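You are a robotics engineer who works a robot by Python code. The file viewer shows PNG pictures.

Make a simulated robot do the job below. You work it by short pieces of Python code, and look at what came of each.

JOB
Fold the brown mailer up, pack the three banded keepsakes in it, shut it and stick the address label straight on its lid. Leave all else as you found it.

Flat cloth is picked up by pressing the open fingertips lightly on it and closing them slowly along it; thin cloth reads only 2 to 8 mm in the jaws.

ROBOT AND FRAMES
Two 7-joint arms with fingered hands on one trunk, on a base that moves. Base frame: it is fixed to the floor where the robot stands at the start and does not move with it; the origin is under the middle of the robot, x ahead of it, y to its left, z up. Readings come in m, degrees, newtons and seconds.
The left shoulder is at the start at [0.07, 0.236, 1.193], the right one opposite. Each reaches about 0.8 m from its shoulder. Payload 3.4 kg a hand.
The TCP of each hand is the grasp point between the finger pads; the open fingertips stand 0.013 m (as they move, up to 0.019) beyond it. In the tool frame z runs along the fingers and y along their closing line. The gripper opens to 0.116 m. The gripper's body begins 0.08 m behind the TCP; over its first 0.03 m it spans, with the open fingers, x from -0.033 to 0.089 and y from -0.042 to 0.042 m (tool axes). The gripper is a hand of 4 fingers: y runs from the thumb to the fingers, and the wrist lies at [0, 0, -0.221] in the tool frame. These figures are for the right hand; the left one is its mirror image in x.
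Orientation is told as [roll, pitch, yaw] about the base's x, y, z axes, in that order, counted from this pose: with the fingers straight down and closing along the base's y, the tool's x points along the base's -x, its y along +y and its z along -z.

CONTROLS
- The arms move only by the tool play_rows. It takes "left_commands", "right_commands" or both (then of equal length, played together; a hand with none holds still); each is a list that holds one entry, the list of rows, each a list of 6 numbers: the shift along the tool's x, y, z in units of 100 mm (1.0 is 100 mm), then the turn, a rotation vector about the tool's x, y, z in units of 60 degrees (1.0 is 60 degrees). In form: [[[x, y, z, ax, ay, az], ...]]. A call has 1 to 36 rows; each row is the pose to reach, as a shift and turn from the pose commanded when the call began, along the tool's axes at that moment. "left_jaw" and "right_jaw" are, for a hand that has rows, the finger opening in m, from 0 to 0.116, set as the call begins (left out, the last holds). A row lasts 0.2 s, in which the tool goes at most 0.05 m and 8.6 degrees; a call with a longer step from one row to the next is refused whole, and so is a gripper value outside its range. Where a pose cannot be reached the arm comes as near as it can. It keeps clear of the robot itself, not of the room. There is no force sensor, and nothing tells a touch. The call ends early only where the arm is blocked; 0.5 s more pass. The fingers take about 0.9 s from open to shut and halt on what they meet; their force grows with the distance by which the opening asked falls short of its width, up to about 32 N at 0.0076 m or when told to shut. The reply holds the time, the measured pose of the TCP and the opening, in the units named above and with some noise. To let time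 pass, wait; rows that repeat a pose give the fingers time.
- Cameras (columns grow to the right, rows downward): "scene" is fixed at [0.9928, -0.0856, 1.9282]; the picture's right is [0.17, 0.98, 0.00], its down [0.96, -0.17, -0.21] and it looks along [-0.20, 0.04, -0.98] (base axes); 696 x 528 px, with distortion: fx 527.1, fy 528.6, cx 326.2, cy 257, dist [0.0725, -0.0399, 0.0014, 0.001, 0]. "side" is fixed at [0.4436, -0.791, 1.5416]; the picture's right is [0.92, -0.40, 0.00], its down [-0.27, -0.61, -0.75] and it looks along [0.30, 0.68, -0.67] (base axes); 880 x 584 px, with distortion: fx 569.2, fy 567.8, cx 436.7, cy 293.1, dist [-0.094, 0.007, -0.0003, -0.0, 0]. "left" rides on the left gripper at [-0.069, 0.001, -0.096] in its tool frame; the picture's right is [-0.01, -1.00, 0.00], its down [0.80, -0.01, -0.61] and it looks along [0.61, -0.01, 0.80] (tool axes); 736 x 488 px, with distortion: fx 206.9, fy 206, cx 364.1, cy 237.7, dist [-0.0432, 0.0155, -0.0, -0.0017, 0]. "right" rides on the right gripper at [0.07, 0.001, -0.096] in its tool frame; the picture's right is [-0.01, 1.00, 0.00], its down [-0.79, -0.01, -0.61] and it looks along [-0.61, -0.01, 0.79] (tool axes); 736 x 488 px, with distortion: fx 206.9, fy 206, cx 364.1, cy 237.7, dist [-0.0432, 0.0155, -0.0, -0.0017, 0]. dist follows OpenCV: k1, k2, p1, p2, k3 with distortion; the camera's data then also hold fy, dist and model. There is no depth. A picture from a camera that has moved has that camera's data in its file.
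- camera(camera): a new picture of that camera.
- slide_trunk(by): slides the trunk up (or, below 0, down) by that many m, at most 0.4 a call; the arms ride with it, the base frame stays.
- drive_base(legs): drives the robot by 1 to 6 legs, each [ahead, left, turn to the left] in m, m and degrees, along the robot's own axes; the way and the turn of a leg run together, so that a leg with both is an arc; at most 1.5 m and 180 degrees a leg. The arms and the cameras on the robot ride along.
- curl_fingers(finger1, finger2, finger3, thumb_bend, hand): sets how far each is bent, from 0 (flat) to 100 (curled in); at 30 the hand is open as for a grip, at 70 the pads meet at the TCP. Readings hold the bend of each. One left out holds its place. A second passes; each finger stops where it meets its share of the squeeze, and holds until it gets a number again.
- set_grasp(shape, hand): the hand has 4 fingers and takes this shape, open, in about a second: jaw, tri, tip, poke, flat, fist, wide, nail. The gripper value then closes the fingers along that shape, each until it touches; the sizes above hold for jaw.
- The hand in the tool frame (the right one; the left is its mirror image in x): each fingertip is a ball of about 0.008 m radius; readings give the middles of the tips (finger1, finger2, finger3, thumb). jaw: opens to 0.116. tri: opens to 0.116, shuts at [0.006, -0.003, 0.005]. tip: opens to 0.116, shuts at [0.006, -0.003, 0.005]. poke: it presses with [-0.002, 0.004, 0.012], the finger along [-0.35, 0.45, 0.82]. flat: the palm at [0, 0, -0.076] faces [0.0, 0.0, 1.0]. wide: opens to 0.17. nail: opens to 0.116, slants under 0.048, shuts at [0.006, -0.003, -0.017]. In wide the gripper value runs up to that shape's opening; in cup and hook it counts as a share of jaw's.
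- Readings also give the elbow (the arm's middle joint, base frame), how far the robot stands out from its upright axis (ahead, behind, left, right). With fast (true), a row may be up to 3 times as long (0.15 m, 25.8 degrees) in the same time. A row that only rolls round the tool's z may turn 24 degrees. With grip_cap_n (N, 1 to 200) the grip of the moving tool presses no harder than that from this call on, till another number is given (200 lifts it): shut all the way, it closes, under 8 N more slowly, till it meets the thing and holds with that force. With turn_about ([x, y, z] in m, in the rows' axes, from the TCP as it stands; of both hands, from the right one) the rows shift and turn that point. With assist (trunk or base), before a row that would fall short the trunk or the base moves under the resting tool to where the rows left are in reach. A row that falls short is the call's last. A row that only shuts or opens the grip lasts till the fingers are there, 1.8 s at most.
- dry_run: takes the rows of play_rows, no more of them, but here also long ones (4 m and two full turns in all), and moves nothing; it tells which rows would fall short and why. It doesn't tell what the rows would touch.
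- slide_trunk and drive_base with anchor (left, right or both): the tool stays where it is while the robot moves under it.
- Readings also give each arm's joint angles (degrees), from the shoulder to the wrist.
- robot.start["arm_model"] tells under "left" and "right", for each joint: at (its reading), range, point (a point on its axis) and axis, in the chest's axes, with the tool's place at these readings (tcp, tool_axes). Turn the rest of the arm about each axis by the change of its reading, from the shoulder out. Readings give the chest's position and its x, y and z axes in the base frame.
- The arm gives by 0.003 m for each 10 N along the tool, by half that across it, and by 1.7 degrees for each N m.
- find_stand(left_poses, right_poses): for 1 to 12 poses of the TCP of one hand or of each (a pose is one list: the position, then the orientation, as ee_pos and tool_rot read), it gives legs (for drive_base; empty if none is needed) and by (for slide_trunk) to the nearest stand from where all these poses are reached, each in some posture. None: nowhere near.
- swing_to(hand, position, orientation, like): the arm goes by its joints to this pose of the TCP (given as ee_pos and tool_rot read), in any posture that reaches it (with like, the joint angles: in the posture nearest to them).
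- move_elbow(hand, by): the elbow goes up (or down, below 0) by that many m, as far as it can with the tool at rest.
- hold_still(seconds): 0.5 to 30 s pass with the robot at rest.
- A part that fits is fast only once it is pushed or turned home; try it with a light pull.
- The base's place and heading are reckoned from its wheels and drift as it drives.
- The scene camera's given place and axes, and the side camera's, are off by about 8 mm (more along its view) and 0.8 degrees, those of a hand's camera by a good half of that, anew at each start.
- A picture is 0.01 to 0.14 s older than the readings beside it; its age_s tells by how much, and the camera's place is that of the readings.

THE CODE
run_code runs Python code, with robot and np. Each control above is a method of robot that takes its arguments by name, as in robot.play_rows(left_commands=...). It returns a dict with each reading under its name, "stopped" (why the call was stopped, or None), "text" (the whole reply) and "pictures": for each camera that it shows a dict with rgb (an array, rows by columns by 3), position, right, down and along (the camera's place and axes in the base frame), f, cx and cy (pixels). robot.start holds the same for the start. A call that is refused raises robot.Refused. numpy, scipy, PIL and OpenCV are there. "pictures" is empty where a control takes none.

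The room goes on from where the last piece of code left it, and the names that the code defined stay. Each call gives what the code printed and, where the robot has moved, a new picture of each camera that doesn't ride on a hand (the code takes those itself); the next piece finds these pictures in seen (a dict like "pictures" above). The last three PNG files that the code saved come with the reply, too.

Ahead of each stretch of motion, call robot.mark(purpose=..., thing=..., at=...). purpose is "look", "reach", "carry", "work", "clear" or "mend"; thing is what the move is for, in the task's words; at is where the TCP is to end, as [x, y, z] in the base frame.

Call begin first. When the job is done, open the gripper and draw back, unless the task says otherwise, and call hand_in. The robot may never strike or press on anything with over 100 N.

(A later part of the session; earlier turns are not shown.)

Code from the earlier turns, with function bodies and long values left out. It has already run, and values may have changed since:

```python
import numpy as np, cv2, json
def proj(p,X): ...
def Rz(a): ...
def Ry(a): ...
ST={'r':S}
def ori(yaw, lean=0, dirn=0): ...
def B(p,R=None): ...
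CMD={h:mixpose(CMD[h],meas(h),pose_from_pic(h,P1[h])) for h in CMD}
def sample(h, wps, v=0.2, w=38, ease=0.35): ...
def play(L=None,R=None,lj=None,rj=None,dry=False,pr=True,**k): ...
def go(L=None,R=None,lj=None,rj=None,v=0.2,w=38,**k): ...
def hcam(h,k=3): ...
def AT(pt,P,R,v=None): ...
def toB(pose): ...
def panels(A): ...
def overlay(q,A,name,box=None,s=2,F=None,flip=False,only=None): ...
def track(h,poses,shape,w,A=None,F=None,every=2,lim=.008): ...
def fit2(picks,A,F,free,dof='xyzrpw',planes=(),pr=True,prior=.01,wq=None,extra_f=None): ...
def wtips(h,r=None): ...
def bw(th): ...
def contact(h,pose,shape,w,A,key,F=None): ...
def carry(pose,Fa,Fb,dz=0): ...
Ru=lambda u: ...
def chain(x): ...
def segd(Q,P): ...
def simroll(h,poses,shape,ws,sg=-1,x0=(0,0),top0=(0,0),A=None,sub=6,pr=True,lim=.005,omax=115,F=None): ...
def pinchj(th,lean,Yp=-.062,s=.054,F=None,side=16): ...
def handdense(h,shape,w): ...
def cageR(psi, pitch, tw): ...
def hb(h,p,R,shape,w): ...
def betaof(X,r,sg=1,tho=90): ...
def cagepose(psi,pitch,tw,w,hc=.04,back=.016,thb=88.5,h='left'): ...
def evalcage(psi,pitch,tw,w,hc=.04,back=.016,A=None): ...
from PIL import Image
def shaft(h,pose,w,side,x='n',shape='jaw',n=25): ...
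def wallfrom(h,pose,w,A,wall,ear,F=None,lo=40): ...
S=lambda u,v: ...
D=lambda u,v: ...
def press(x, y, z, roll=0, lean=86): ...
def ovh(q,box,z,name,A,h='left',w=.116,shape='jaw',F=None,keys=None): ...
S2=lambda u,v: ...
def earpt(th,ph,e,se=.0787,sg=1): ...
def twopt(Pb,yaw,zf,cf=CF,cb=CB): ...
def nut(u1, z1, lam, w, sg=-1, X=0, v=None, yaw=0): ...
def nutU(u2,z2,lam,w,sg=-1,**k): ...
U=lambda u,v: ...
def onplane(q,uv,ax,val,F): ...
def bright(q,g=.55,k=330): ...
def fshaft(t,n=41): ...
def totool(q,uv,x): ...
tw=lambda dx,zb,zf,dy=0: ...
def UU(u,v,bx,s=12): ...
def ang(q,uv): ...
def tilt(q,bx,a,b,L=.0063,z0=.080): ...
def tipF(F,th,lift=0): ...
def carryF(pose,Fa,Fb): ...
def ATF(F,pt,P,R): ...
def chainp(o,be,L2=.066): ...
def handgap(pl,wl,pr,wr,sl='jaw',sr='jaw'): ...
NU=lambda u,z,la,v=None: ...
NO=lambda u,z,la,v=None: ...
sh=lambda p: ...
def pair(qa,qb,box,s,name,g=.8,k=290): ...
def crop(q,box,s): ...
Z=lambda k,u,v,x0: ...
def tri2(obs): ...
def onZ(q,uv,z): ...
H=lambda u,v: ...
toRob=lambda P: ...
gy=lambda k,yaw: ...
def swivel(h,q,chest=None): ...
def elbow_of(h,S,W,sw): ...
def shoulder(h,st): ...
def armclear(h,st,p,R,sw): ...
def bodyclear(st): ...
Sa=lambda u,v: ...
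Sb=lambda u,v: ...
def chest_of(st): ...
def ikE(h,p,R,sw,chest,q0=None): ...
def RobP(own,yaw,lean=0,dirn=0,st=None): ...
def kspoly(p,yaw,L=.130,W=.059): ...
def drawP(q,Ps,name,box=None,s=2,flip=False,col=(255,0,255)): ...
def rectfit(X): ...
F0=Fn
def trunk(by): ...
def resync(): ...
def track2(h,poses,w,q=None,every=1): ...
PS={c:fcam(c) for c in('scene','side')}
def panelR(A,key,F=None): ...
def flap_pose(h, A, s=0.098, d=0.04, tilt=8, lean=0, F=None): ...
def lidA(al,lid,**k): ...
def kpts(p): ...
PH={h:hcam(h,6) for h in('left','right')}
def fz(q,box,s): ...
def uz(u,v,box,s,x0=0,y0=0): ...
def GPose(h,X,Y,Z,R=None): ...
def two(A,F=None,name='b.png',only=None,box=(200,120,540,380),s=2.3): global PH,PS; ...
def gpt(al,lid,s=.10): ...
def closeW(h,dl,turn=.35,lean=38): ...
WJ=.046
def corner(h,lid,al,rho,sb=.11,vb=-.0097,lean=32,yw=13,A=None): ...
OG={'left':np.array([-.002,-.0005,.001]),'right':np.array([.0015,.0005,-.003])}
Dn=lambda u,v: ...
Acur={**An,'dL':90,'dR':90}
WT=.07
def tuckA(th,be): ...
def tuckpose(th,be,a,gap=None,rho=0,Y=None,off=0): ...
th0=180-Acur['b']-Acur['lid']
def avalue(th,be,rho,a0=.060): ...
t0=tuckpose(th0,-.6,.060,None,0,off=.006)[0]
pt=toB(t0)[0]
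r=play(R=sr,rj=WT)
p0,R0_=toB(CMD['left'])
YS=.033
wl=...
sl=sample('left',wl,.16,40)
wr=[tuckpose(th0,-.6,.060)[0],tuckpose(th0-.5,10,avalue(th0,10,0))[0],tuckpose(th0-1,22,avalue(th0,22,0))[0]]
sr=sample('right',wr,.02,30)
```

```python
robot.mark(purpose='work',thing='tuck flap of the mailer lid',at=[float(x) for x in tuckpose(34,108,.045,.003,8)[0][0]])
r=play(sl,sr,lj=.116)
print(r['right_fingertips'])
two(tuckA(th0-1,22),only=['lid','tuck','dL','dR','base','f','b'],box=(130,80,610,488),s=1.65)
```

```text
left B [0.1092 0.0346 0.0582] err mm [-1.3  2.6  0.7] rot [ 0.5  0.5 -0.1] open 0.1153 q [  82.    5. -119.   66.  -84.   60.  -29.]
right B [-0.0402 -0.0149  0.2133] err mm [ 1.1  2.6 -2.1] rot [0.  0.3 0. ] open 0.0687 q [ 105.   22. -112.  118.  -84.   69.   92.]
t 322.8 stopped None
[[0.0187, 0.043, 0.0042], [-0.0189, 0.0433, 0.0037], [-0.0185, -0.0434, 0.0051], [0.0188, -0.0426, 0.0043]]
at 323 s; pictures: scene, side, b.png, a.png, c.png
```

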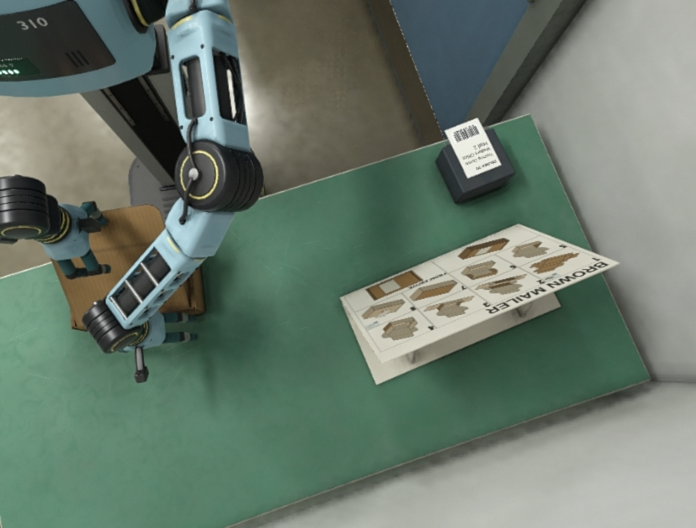

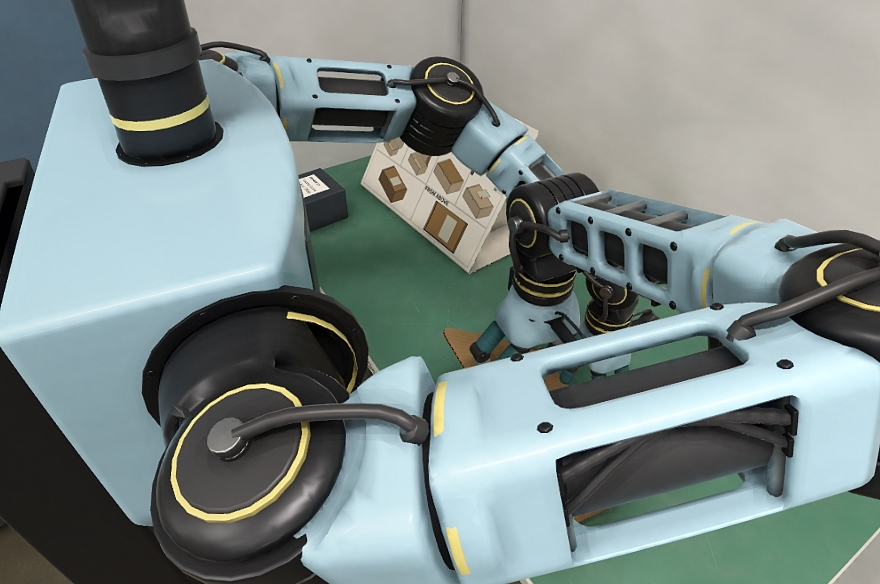

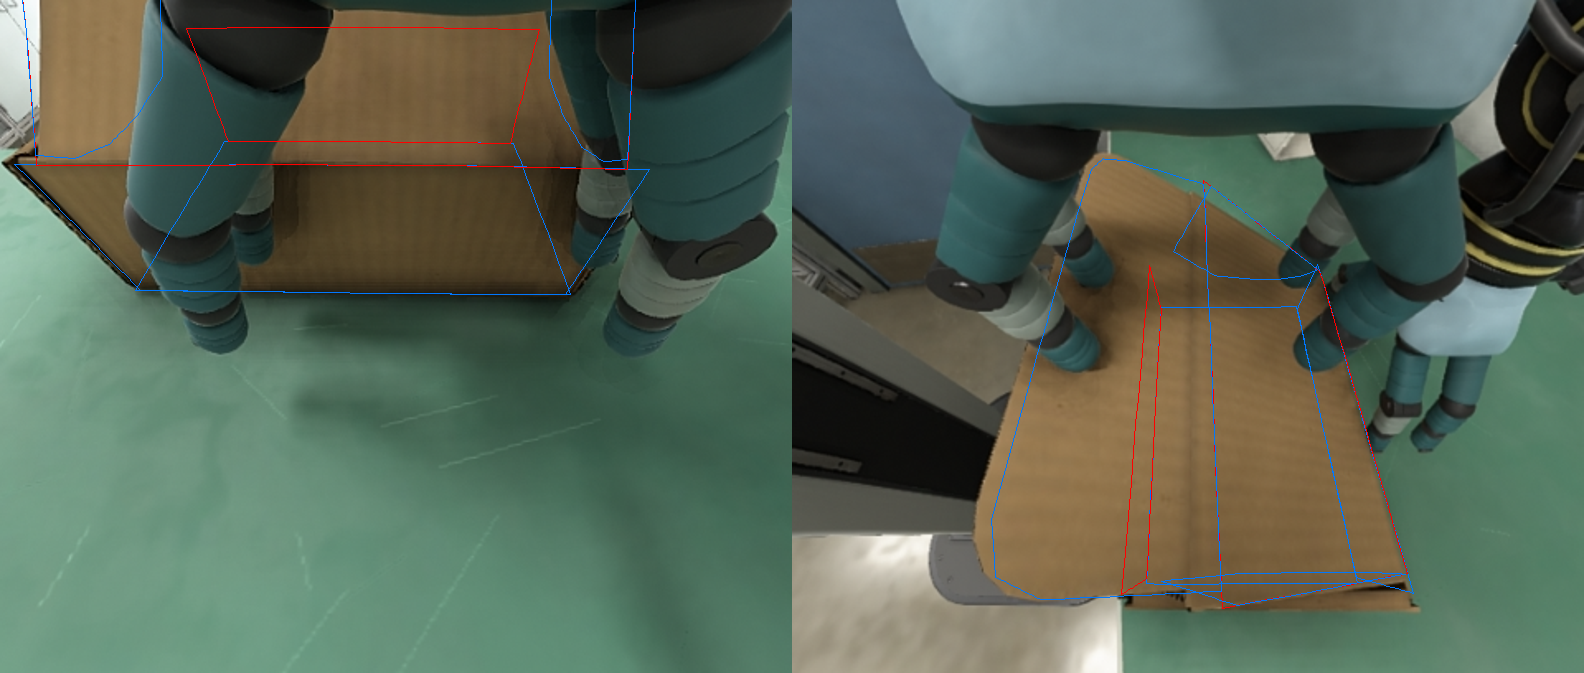

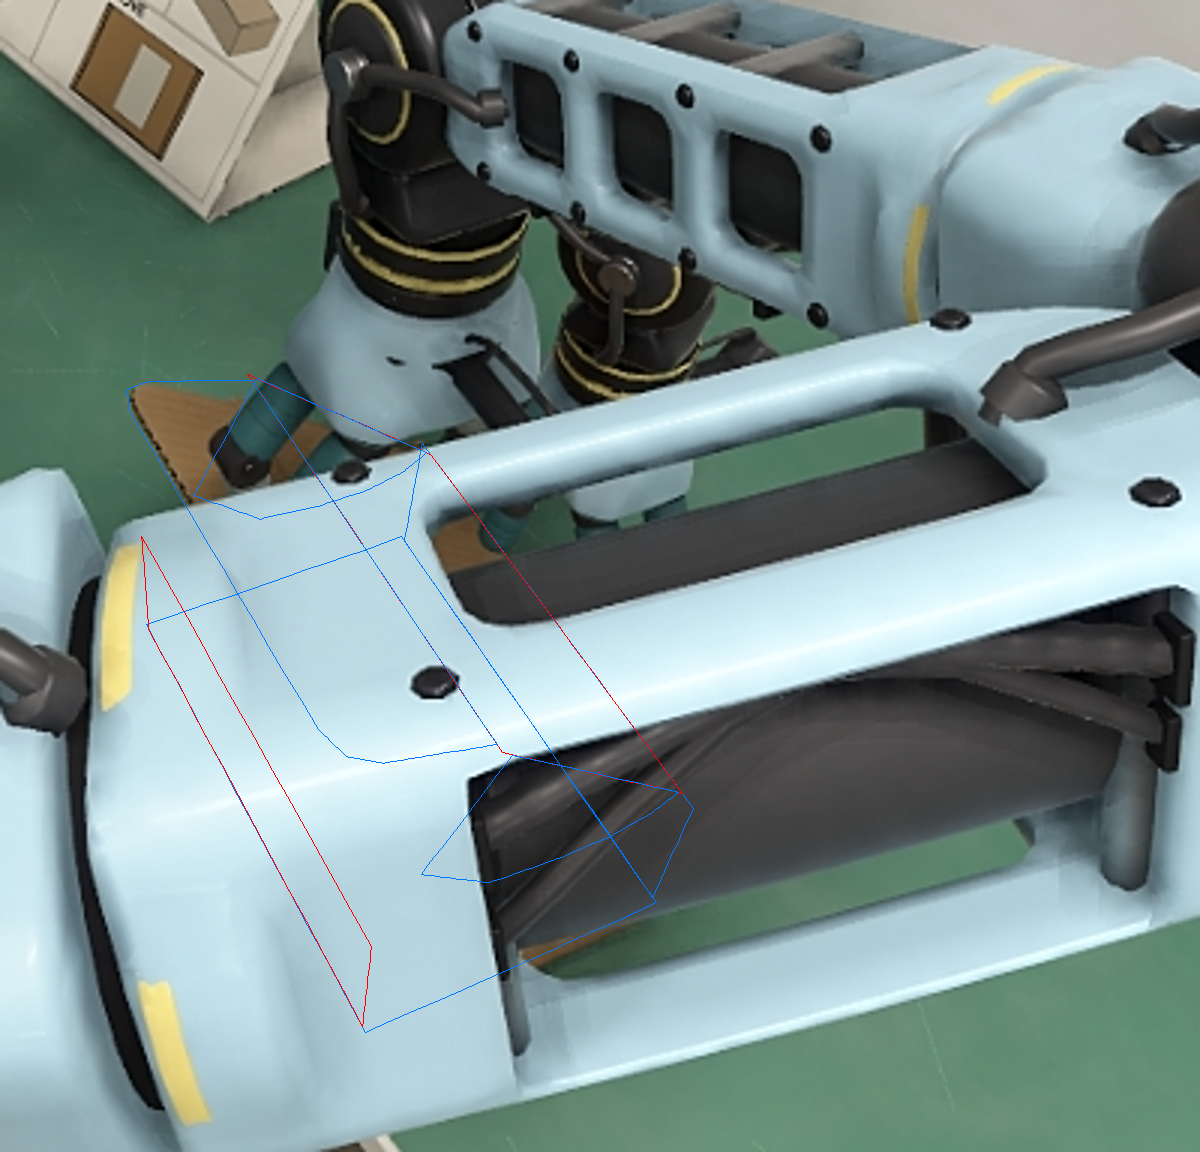

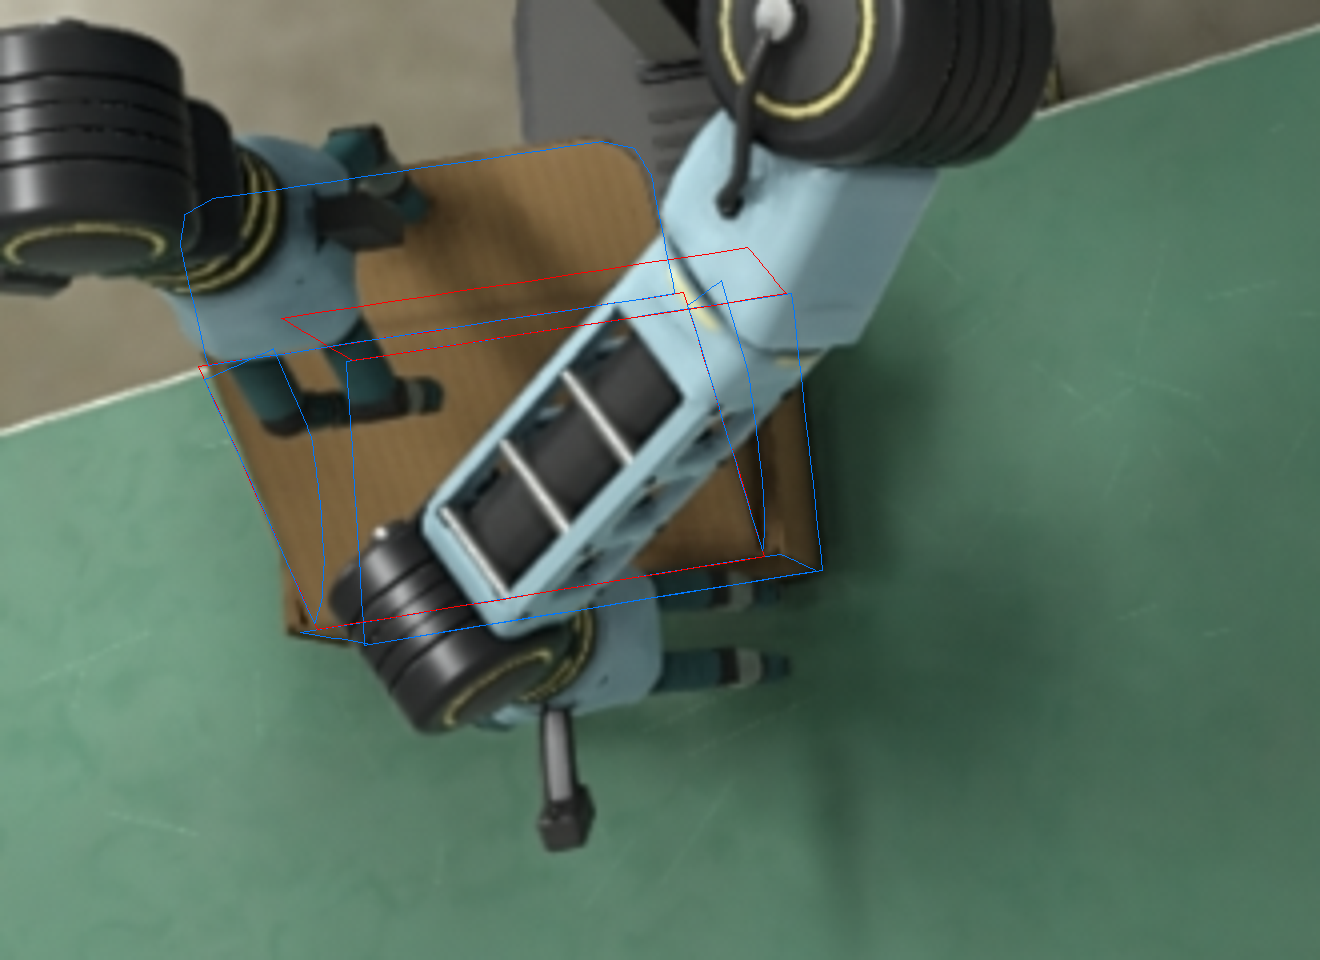

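```python
def U2(u,v,side,box=(130,80,610,488),s=1.65):
    w=int((box[2]-box[0])*s); u=u-(w if side=='right' else 0); return (735.5-(box[0]+(u+.5)/s),487.5-(box[1]+(v+.5)/s))
TE=((.374,-.08),(.374,.08)); TC=((.302,-.1),(.302,.1)); HL=((.1535,-.1),(.1535,.1))
def tipc(h,idx): return wtips(h)[idx]
q=PH['right']; ft=wtips('right')[:2].mean(0)
pk=[(q,U2(1189,380,'right'),'lid',TC,-.0022),(q,U2(1191,590,'right'),'lid',TC,-.0022),(q,U2(1192,194,'right'),'lid',(.302,.107),-.0022),(q,U2(1190,610,'right'),'lid',(.302,-.107),-.0022),(q,U2(990,455,'right'),'tuck',TE,-.0022),(q,U2(1020,365,'right'),'tuck',TE,-.0022),(q,U2(1380,470,'right'),'lid',HL,-.0022),
    (PS['scene'],S(480,156),'tuck',TE,-.0022),(PS['side'],Dn(165,462),'tuck',TE,-.001)]
Fn,An=fit2(pk,tuckA(37,10),F0,['b','lid','tuck'],'',planes=[(ft,'tuck',-.010,.3)])
def state(A,F,P):
    T=panels(A)['tuck'][0]; c=((P-F[0])@F[1]-T[:3,3])@T[:3,:3]; return 'theta %.1f beta %.1f a %.4f off %.4f'%(180-A['b']-A['lid'],A['tuck'],c[0]-.302,c[2])
print(state(An,Fn,ft)); overlay(q,An,'b.png',F=Fn,flip=True,only=['lid','tuck','dR'])
```

```text
pose [ 0.7524 -0.4429  0.8225] [ 0.    0.   -1.21] {'b': 91.8, 'lid': 51.0, 'tuck': 1.2} res [0.3 0.3 2.7 4.2 1.4 0.2 1.4 1.1 0.1] [-0.4]
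theta 37.2 beta 1.2 a 0.0558 off -0.0113
at 323 s; pictures: b.png
```

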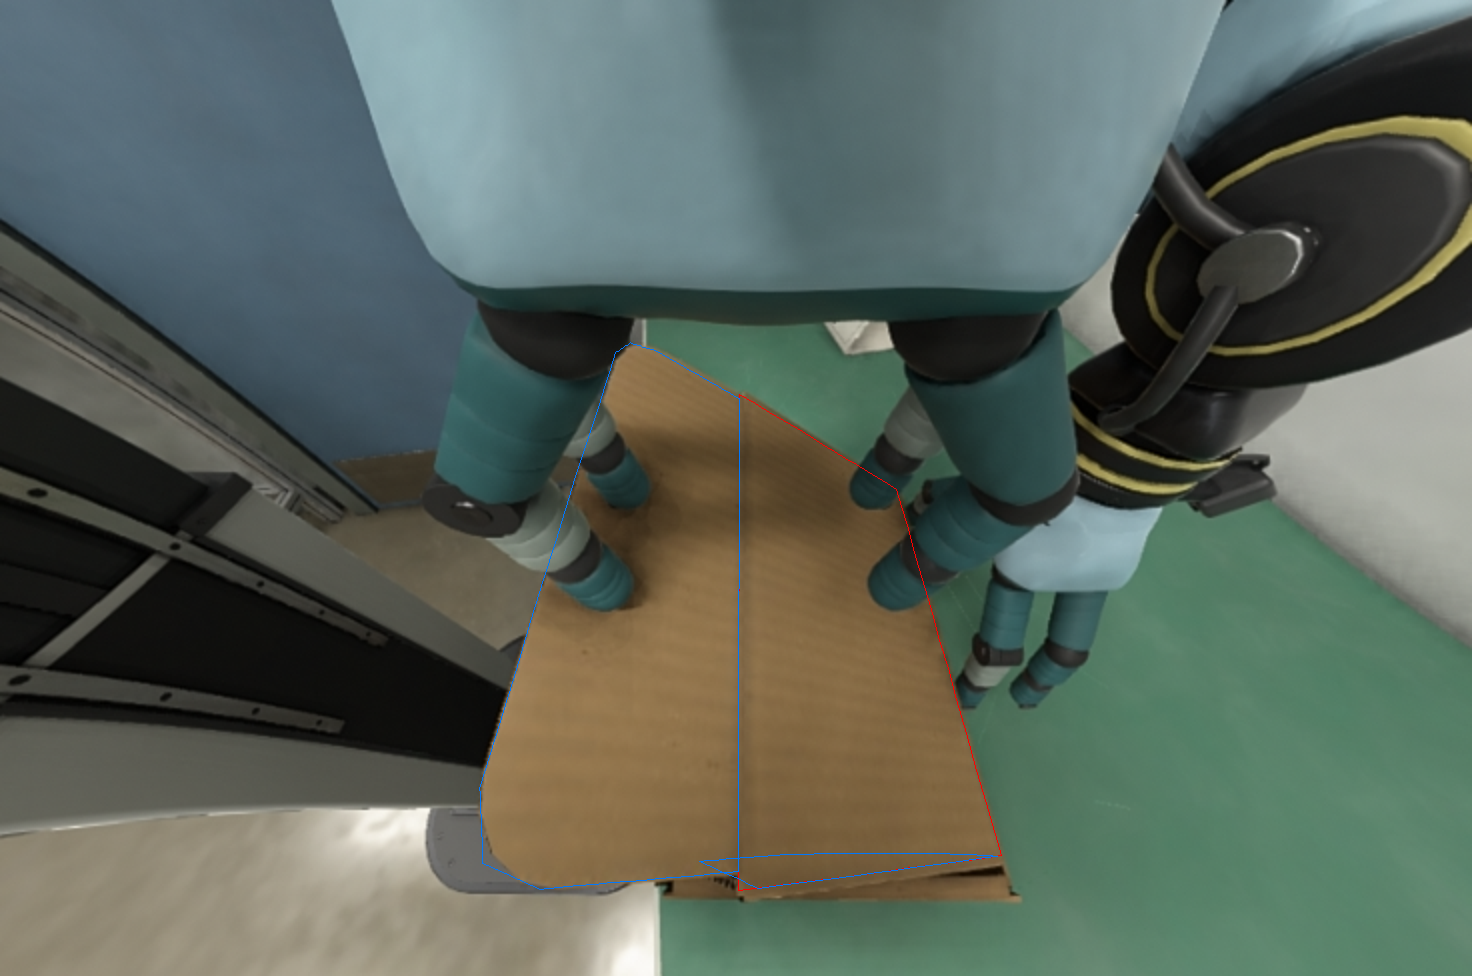

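```python
Acur={**An,'b':91.}; Acur['lid']=180-37.2-91
p0,R0_=toB(CMD['right'])
robot.mark(purpose='mend',thing='tuck flap of the mailer lid',at=[float(x) for x in B((-.06,-.015,.2))])
r=go(R=[AT((0,0,0),p0+[-.003,0,.022],Ry(4)@ori(90))],v=.08)
two(Acur,only=['lid','tuck','dL','dR','base','f','b'],box=(130,80,610,488),s=1.65)
```

```text
left B [0.1089 0.0344 0.0587] err mm [-1.6  2.4  1.2] rot [ 0.5  0.5 -0.1] open 0.1153 q [  82.    5. -119.   66.  -84.   60.  -29.]
right B [-0.0438 -0.0145  0.2346] err mm [ 0.4  3.  -2.8] rot [0.2 0.2 0. ] open 0.0693 q [ 106.   23. -109.  116.  -78.   73.   88.]
t 323.9 stopped None
at 324 s; pictures: scene, side, b.png, a.png, c.png
```

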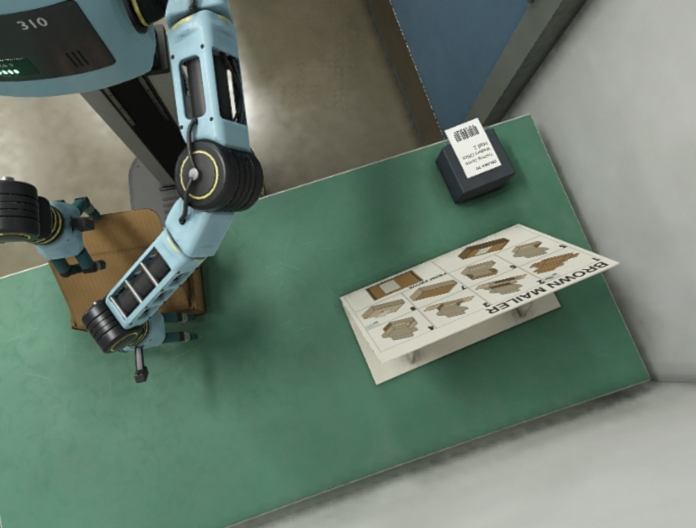

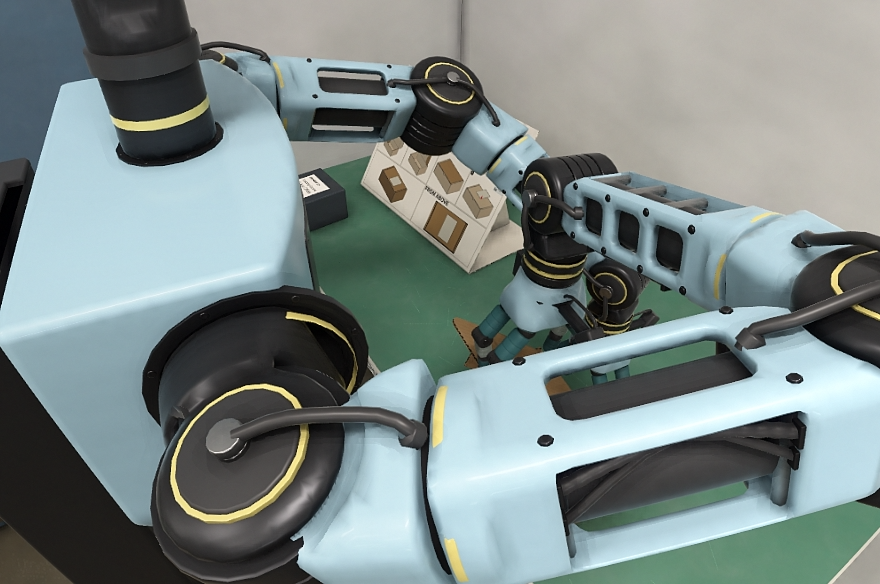

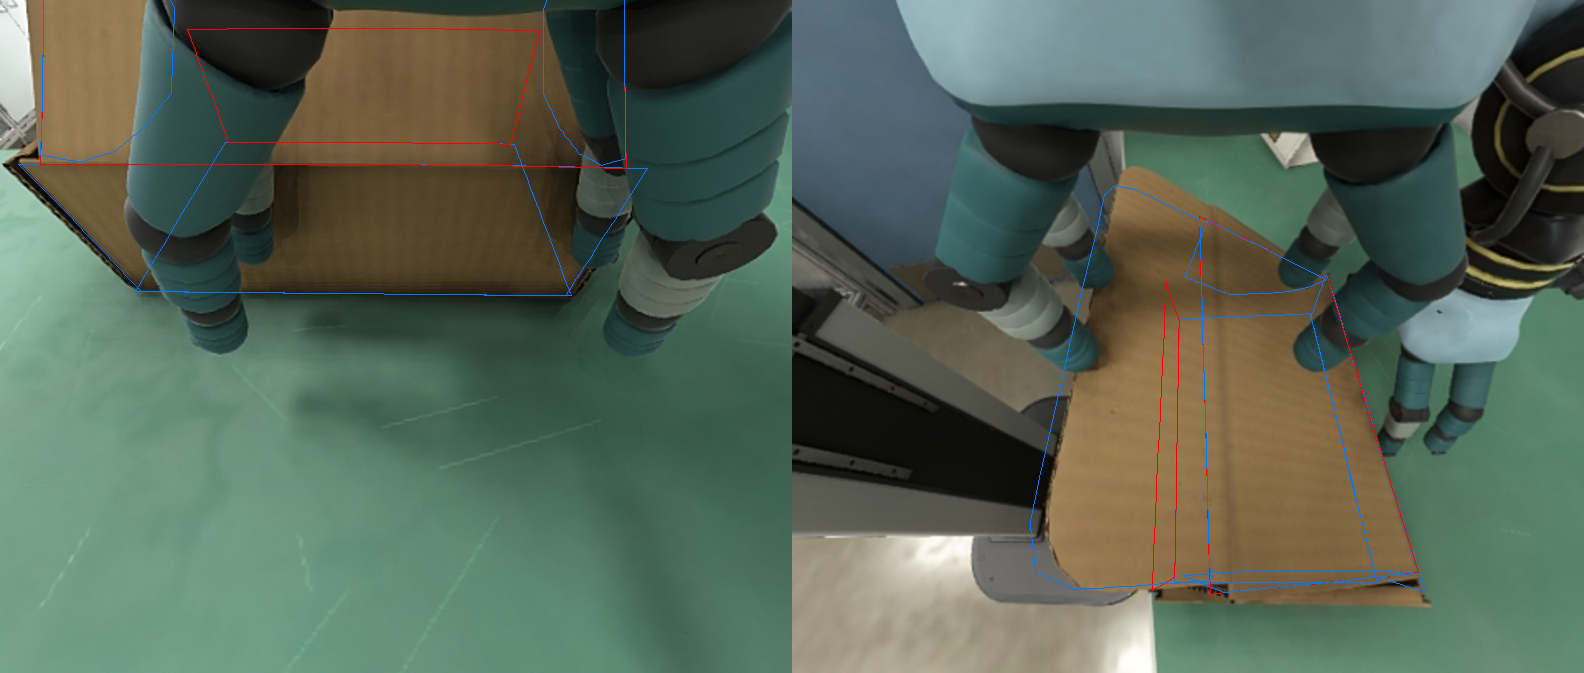

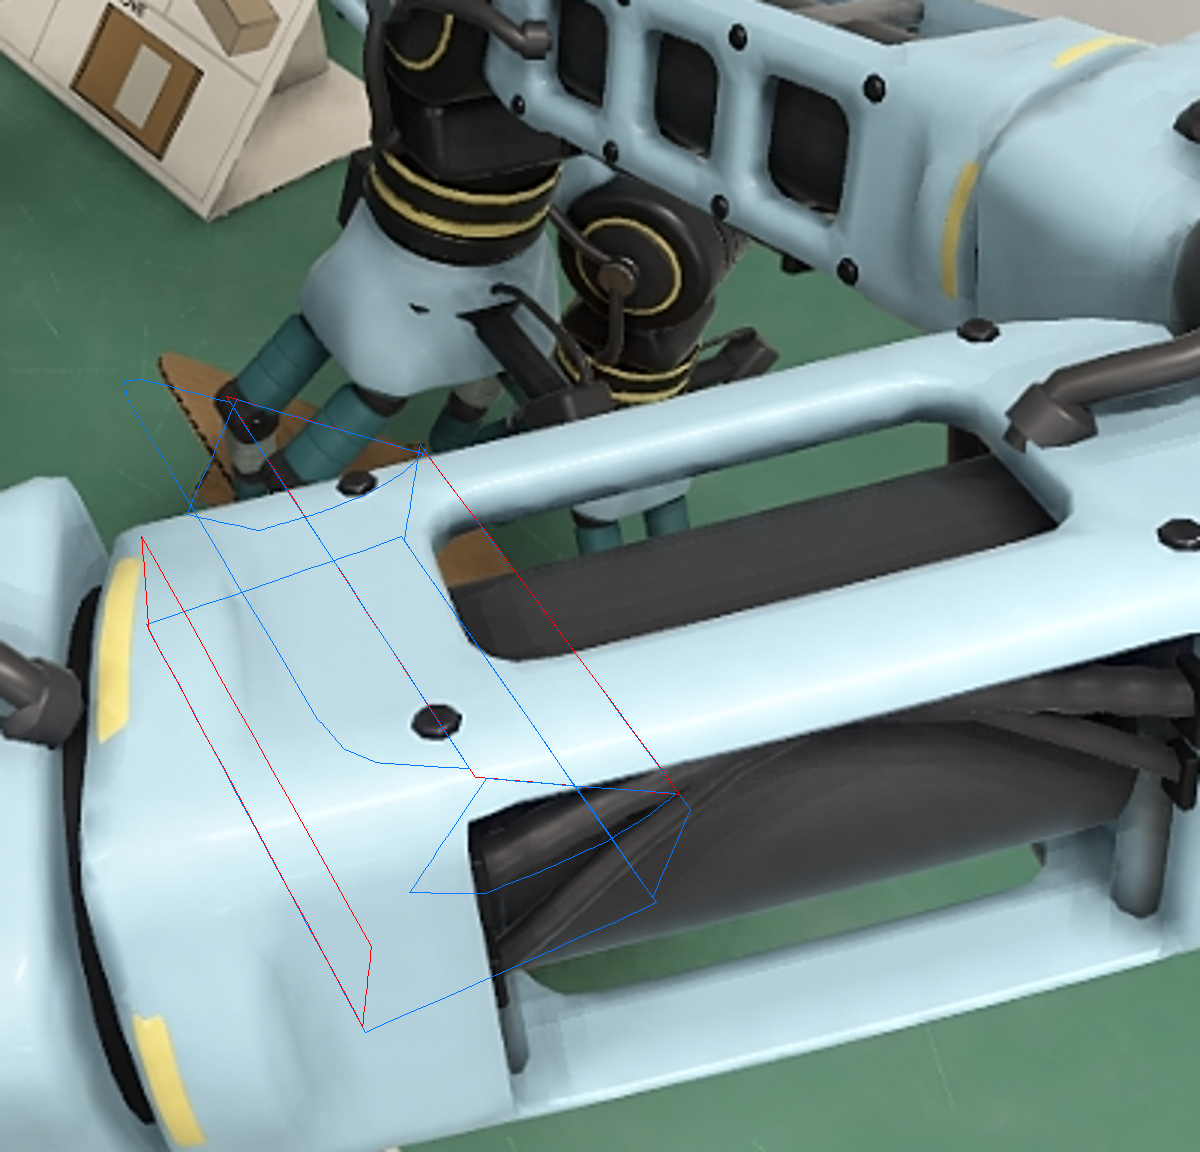

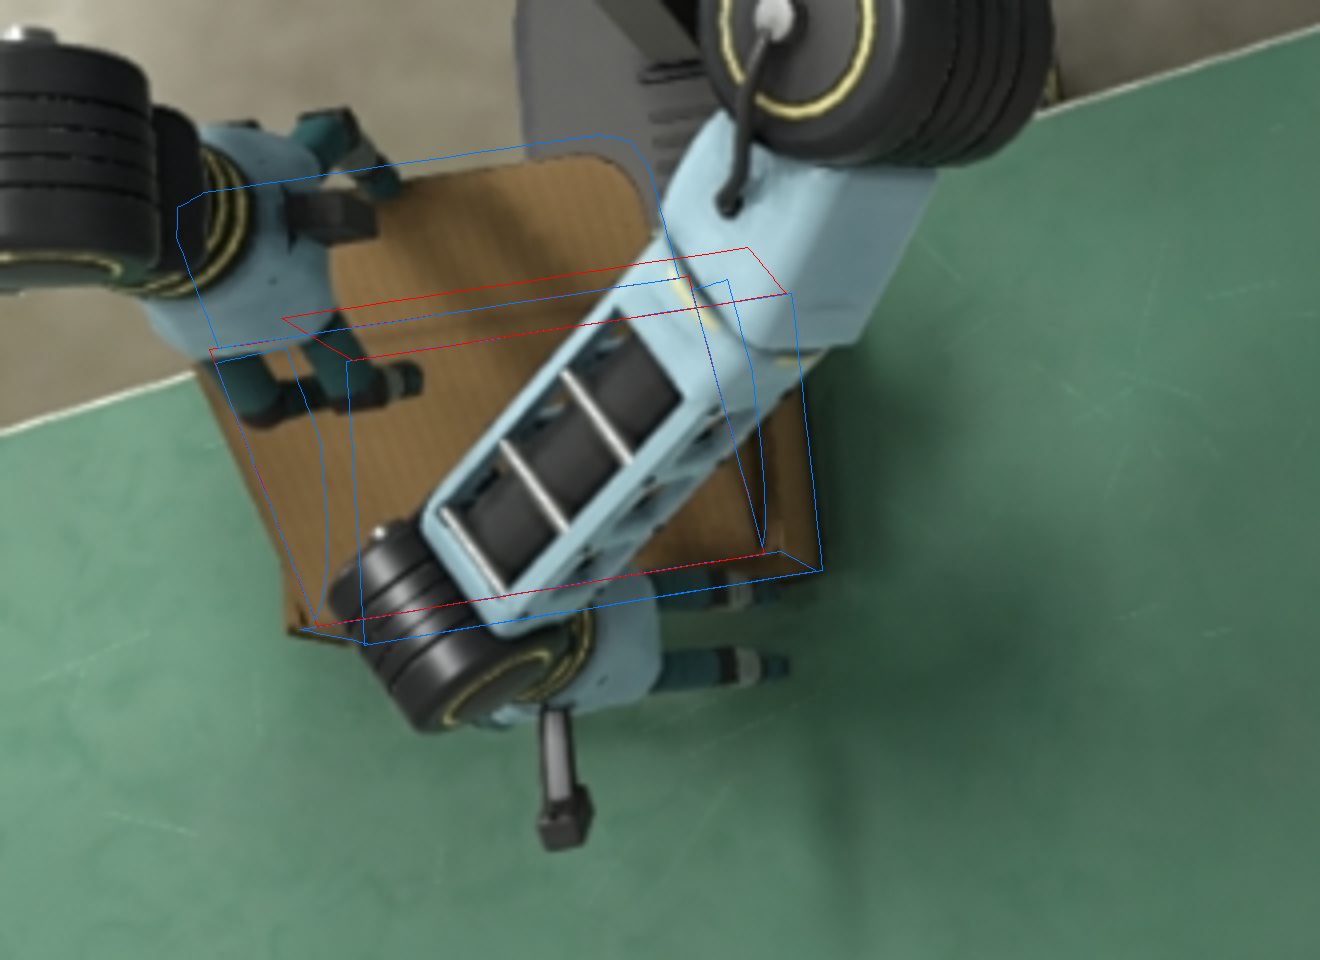

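```python
q=PH['right']=hcam('right',6); ft=wtips('right')[:2].mean(0)
pk=[(q,U2(1222,370,'right'),'lid',TC,-.0022),(q,U2(1229,580,'right'),'lid',TC,-.0022),(q,U2(1213,206,'right'),'lid',(.302,.107),-.0022),(q,U2(1061,440,'right'),'tuck',TE,-.0022),(q,U2(1052,495,'right'),'tuck',TE,-.0022),(q,U2(1110,205,'right'),'tuck',TE,-.0022),(q,U2(1390,470,'right'),'lid',HL,-.0022),
    (PS['scene'],S(480,170),'tuck',TE,-.0022),(PS['side'],Dn(192,425),'tuck',TE,-.001)]
Fn,An=fit2(pk,tuckA(42,2),F0,['b','lid','tuck'],'')
print(state(An,Fn,ft))
im=overlay(q,An,None,(736-380,488-370,736-260,488-170),7,Fn,True,['tuck']); im2=fz(q,(260,170,380,370),7); o=Image.new('RGB',(1680,1400)); o.paste(im,(0,0)); o.paste(im2,(840,0)); o.save('b.png')
print(proj(q,wtips('right')[:2]))
```

```text
pose [ 0.7524 -0.4429  0.8225] [ 0.    0.   -1.21] {'b': 91.1, 'lid': 47.2, 'tuck': 0.8} res [1.1 1.6 1.9 0.8 0.1 0.6 0.3 0.7 0.5] []
theta 41.7 beta 0.8 a 0.0751 off -0.0100
[[431.2902 196.395 ]
 [420.7515 243.9978]]
at 324 s; pictures: b.png
```

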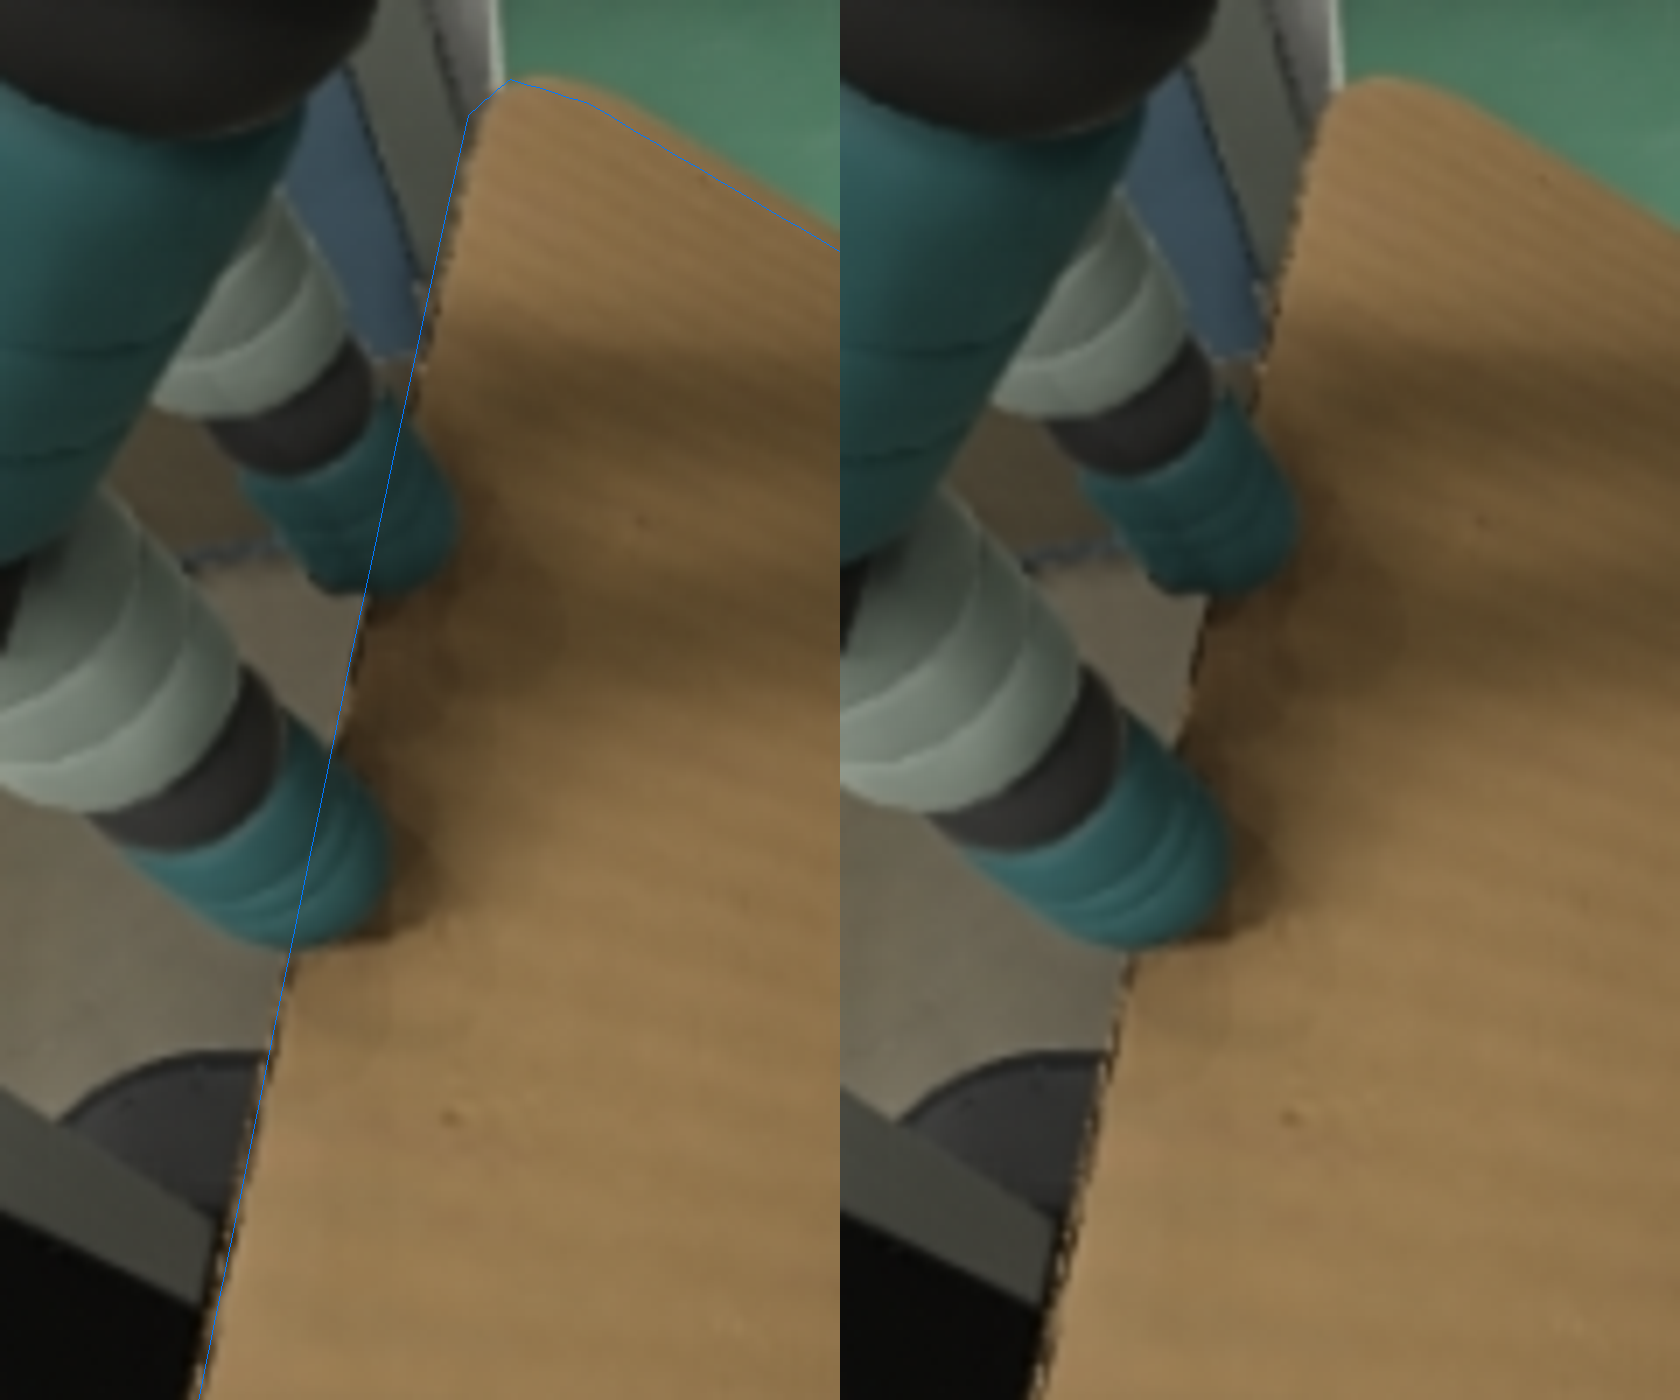

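```python
Acur={**An}
two(Acur,box=(130,80,610,488),s=1.65,only=['lid','tuck','f','b'])
w=wtips('right'); print((w-F0[0])@F0[1]); print(state(Acur,F0,w[:2].mean(0)))
print(ST['r']['text'][:2500])
```

```text
[[-0.087  -0.0332  0.2335]
 [-0.0869  0.0041  0.233 ]
 [-0.0009  0.0041  0.2264]
 [-0.0017 -0.0332  0.2271]]
theta 41.7 beta 0.8 a 0.0751 off -0.0100
t: 323.9
left_ee_pos: [0.862, -0.4108, 0.8812]
left_tool_rot: [0.5, 0.5, -1.3]
left_opening: 0.1153
left_shape: jaw
left_bend: [30.0, 30.0, 30.0, 31.0]
left_fingertips: [[-0.0194, 0.0661, 0.0049], [0.0193, 0.0655, 0.0051], [0.0192, -0.0669, 0.0051], [-0.0191, -0.0657, 0.0044]]
left_joint angles: [82.5, 5.4, -119.2, 65.7, -84.3, 60.1, -28.8]
left_elbow: [0.713, -0.1934, 1.2512]
right_ee_pos: [0.7083, -0.4564, 1.0571]
right_tool_rot: [4.2, -0.2, 88.8]
right_opening: 0.0693
right_shape: jaw
right_bend: [46.0, 46.0, 46.0, 46.0]
right_fingertips: [[0.0187, 0.043, 0.0042], [-0.0186, 0.0428, 0.0048], [-0.0185, -0.0434, 0.0051], [0.0188, -0.0426, 0.0043]]
right_joint angles: [105.9, 23.4, -108.8, 116.5, -77.8, 72.6, 87.7]
right_elbow: [0.6819, -0.7474, 1.3657]
right joints allow a turn about the tool's z of: [130.0, -260.0]
trunk travel left (down, up): [-0.811, 0.129]
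robot x, y, heading: [0.366, -0.4161, -1.4]
stands out: [0.592, 0.263, 0.312, 0.384]
chest position: [0.3711, -0.4198, 1.3035]
chest axes: [[0.9996, -0.0287, -0.0032], [0.0287, 0.9996, 0.0003], [0.0032, -0.0004, 1.0]]
at 324 s; pictures: b.png, a.png, c.png
```

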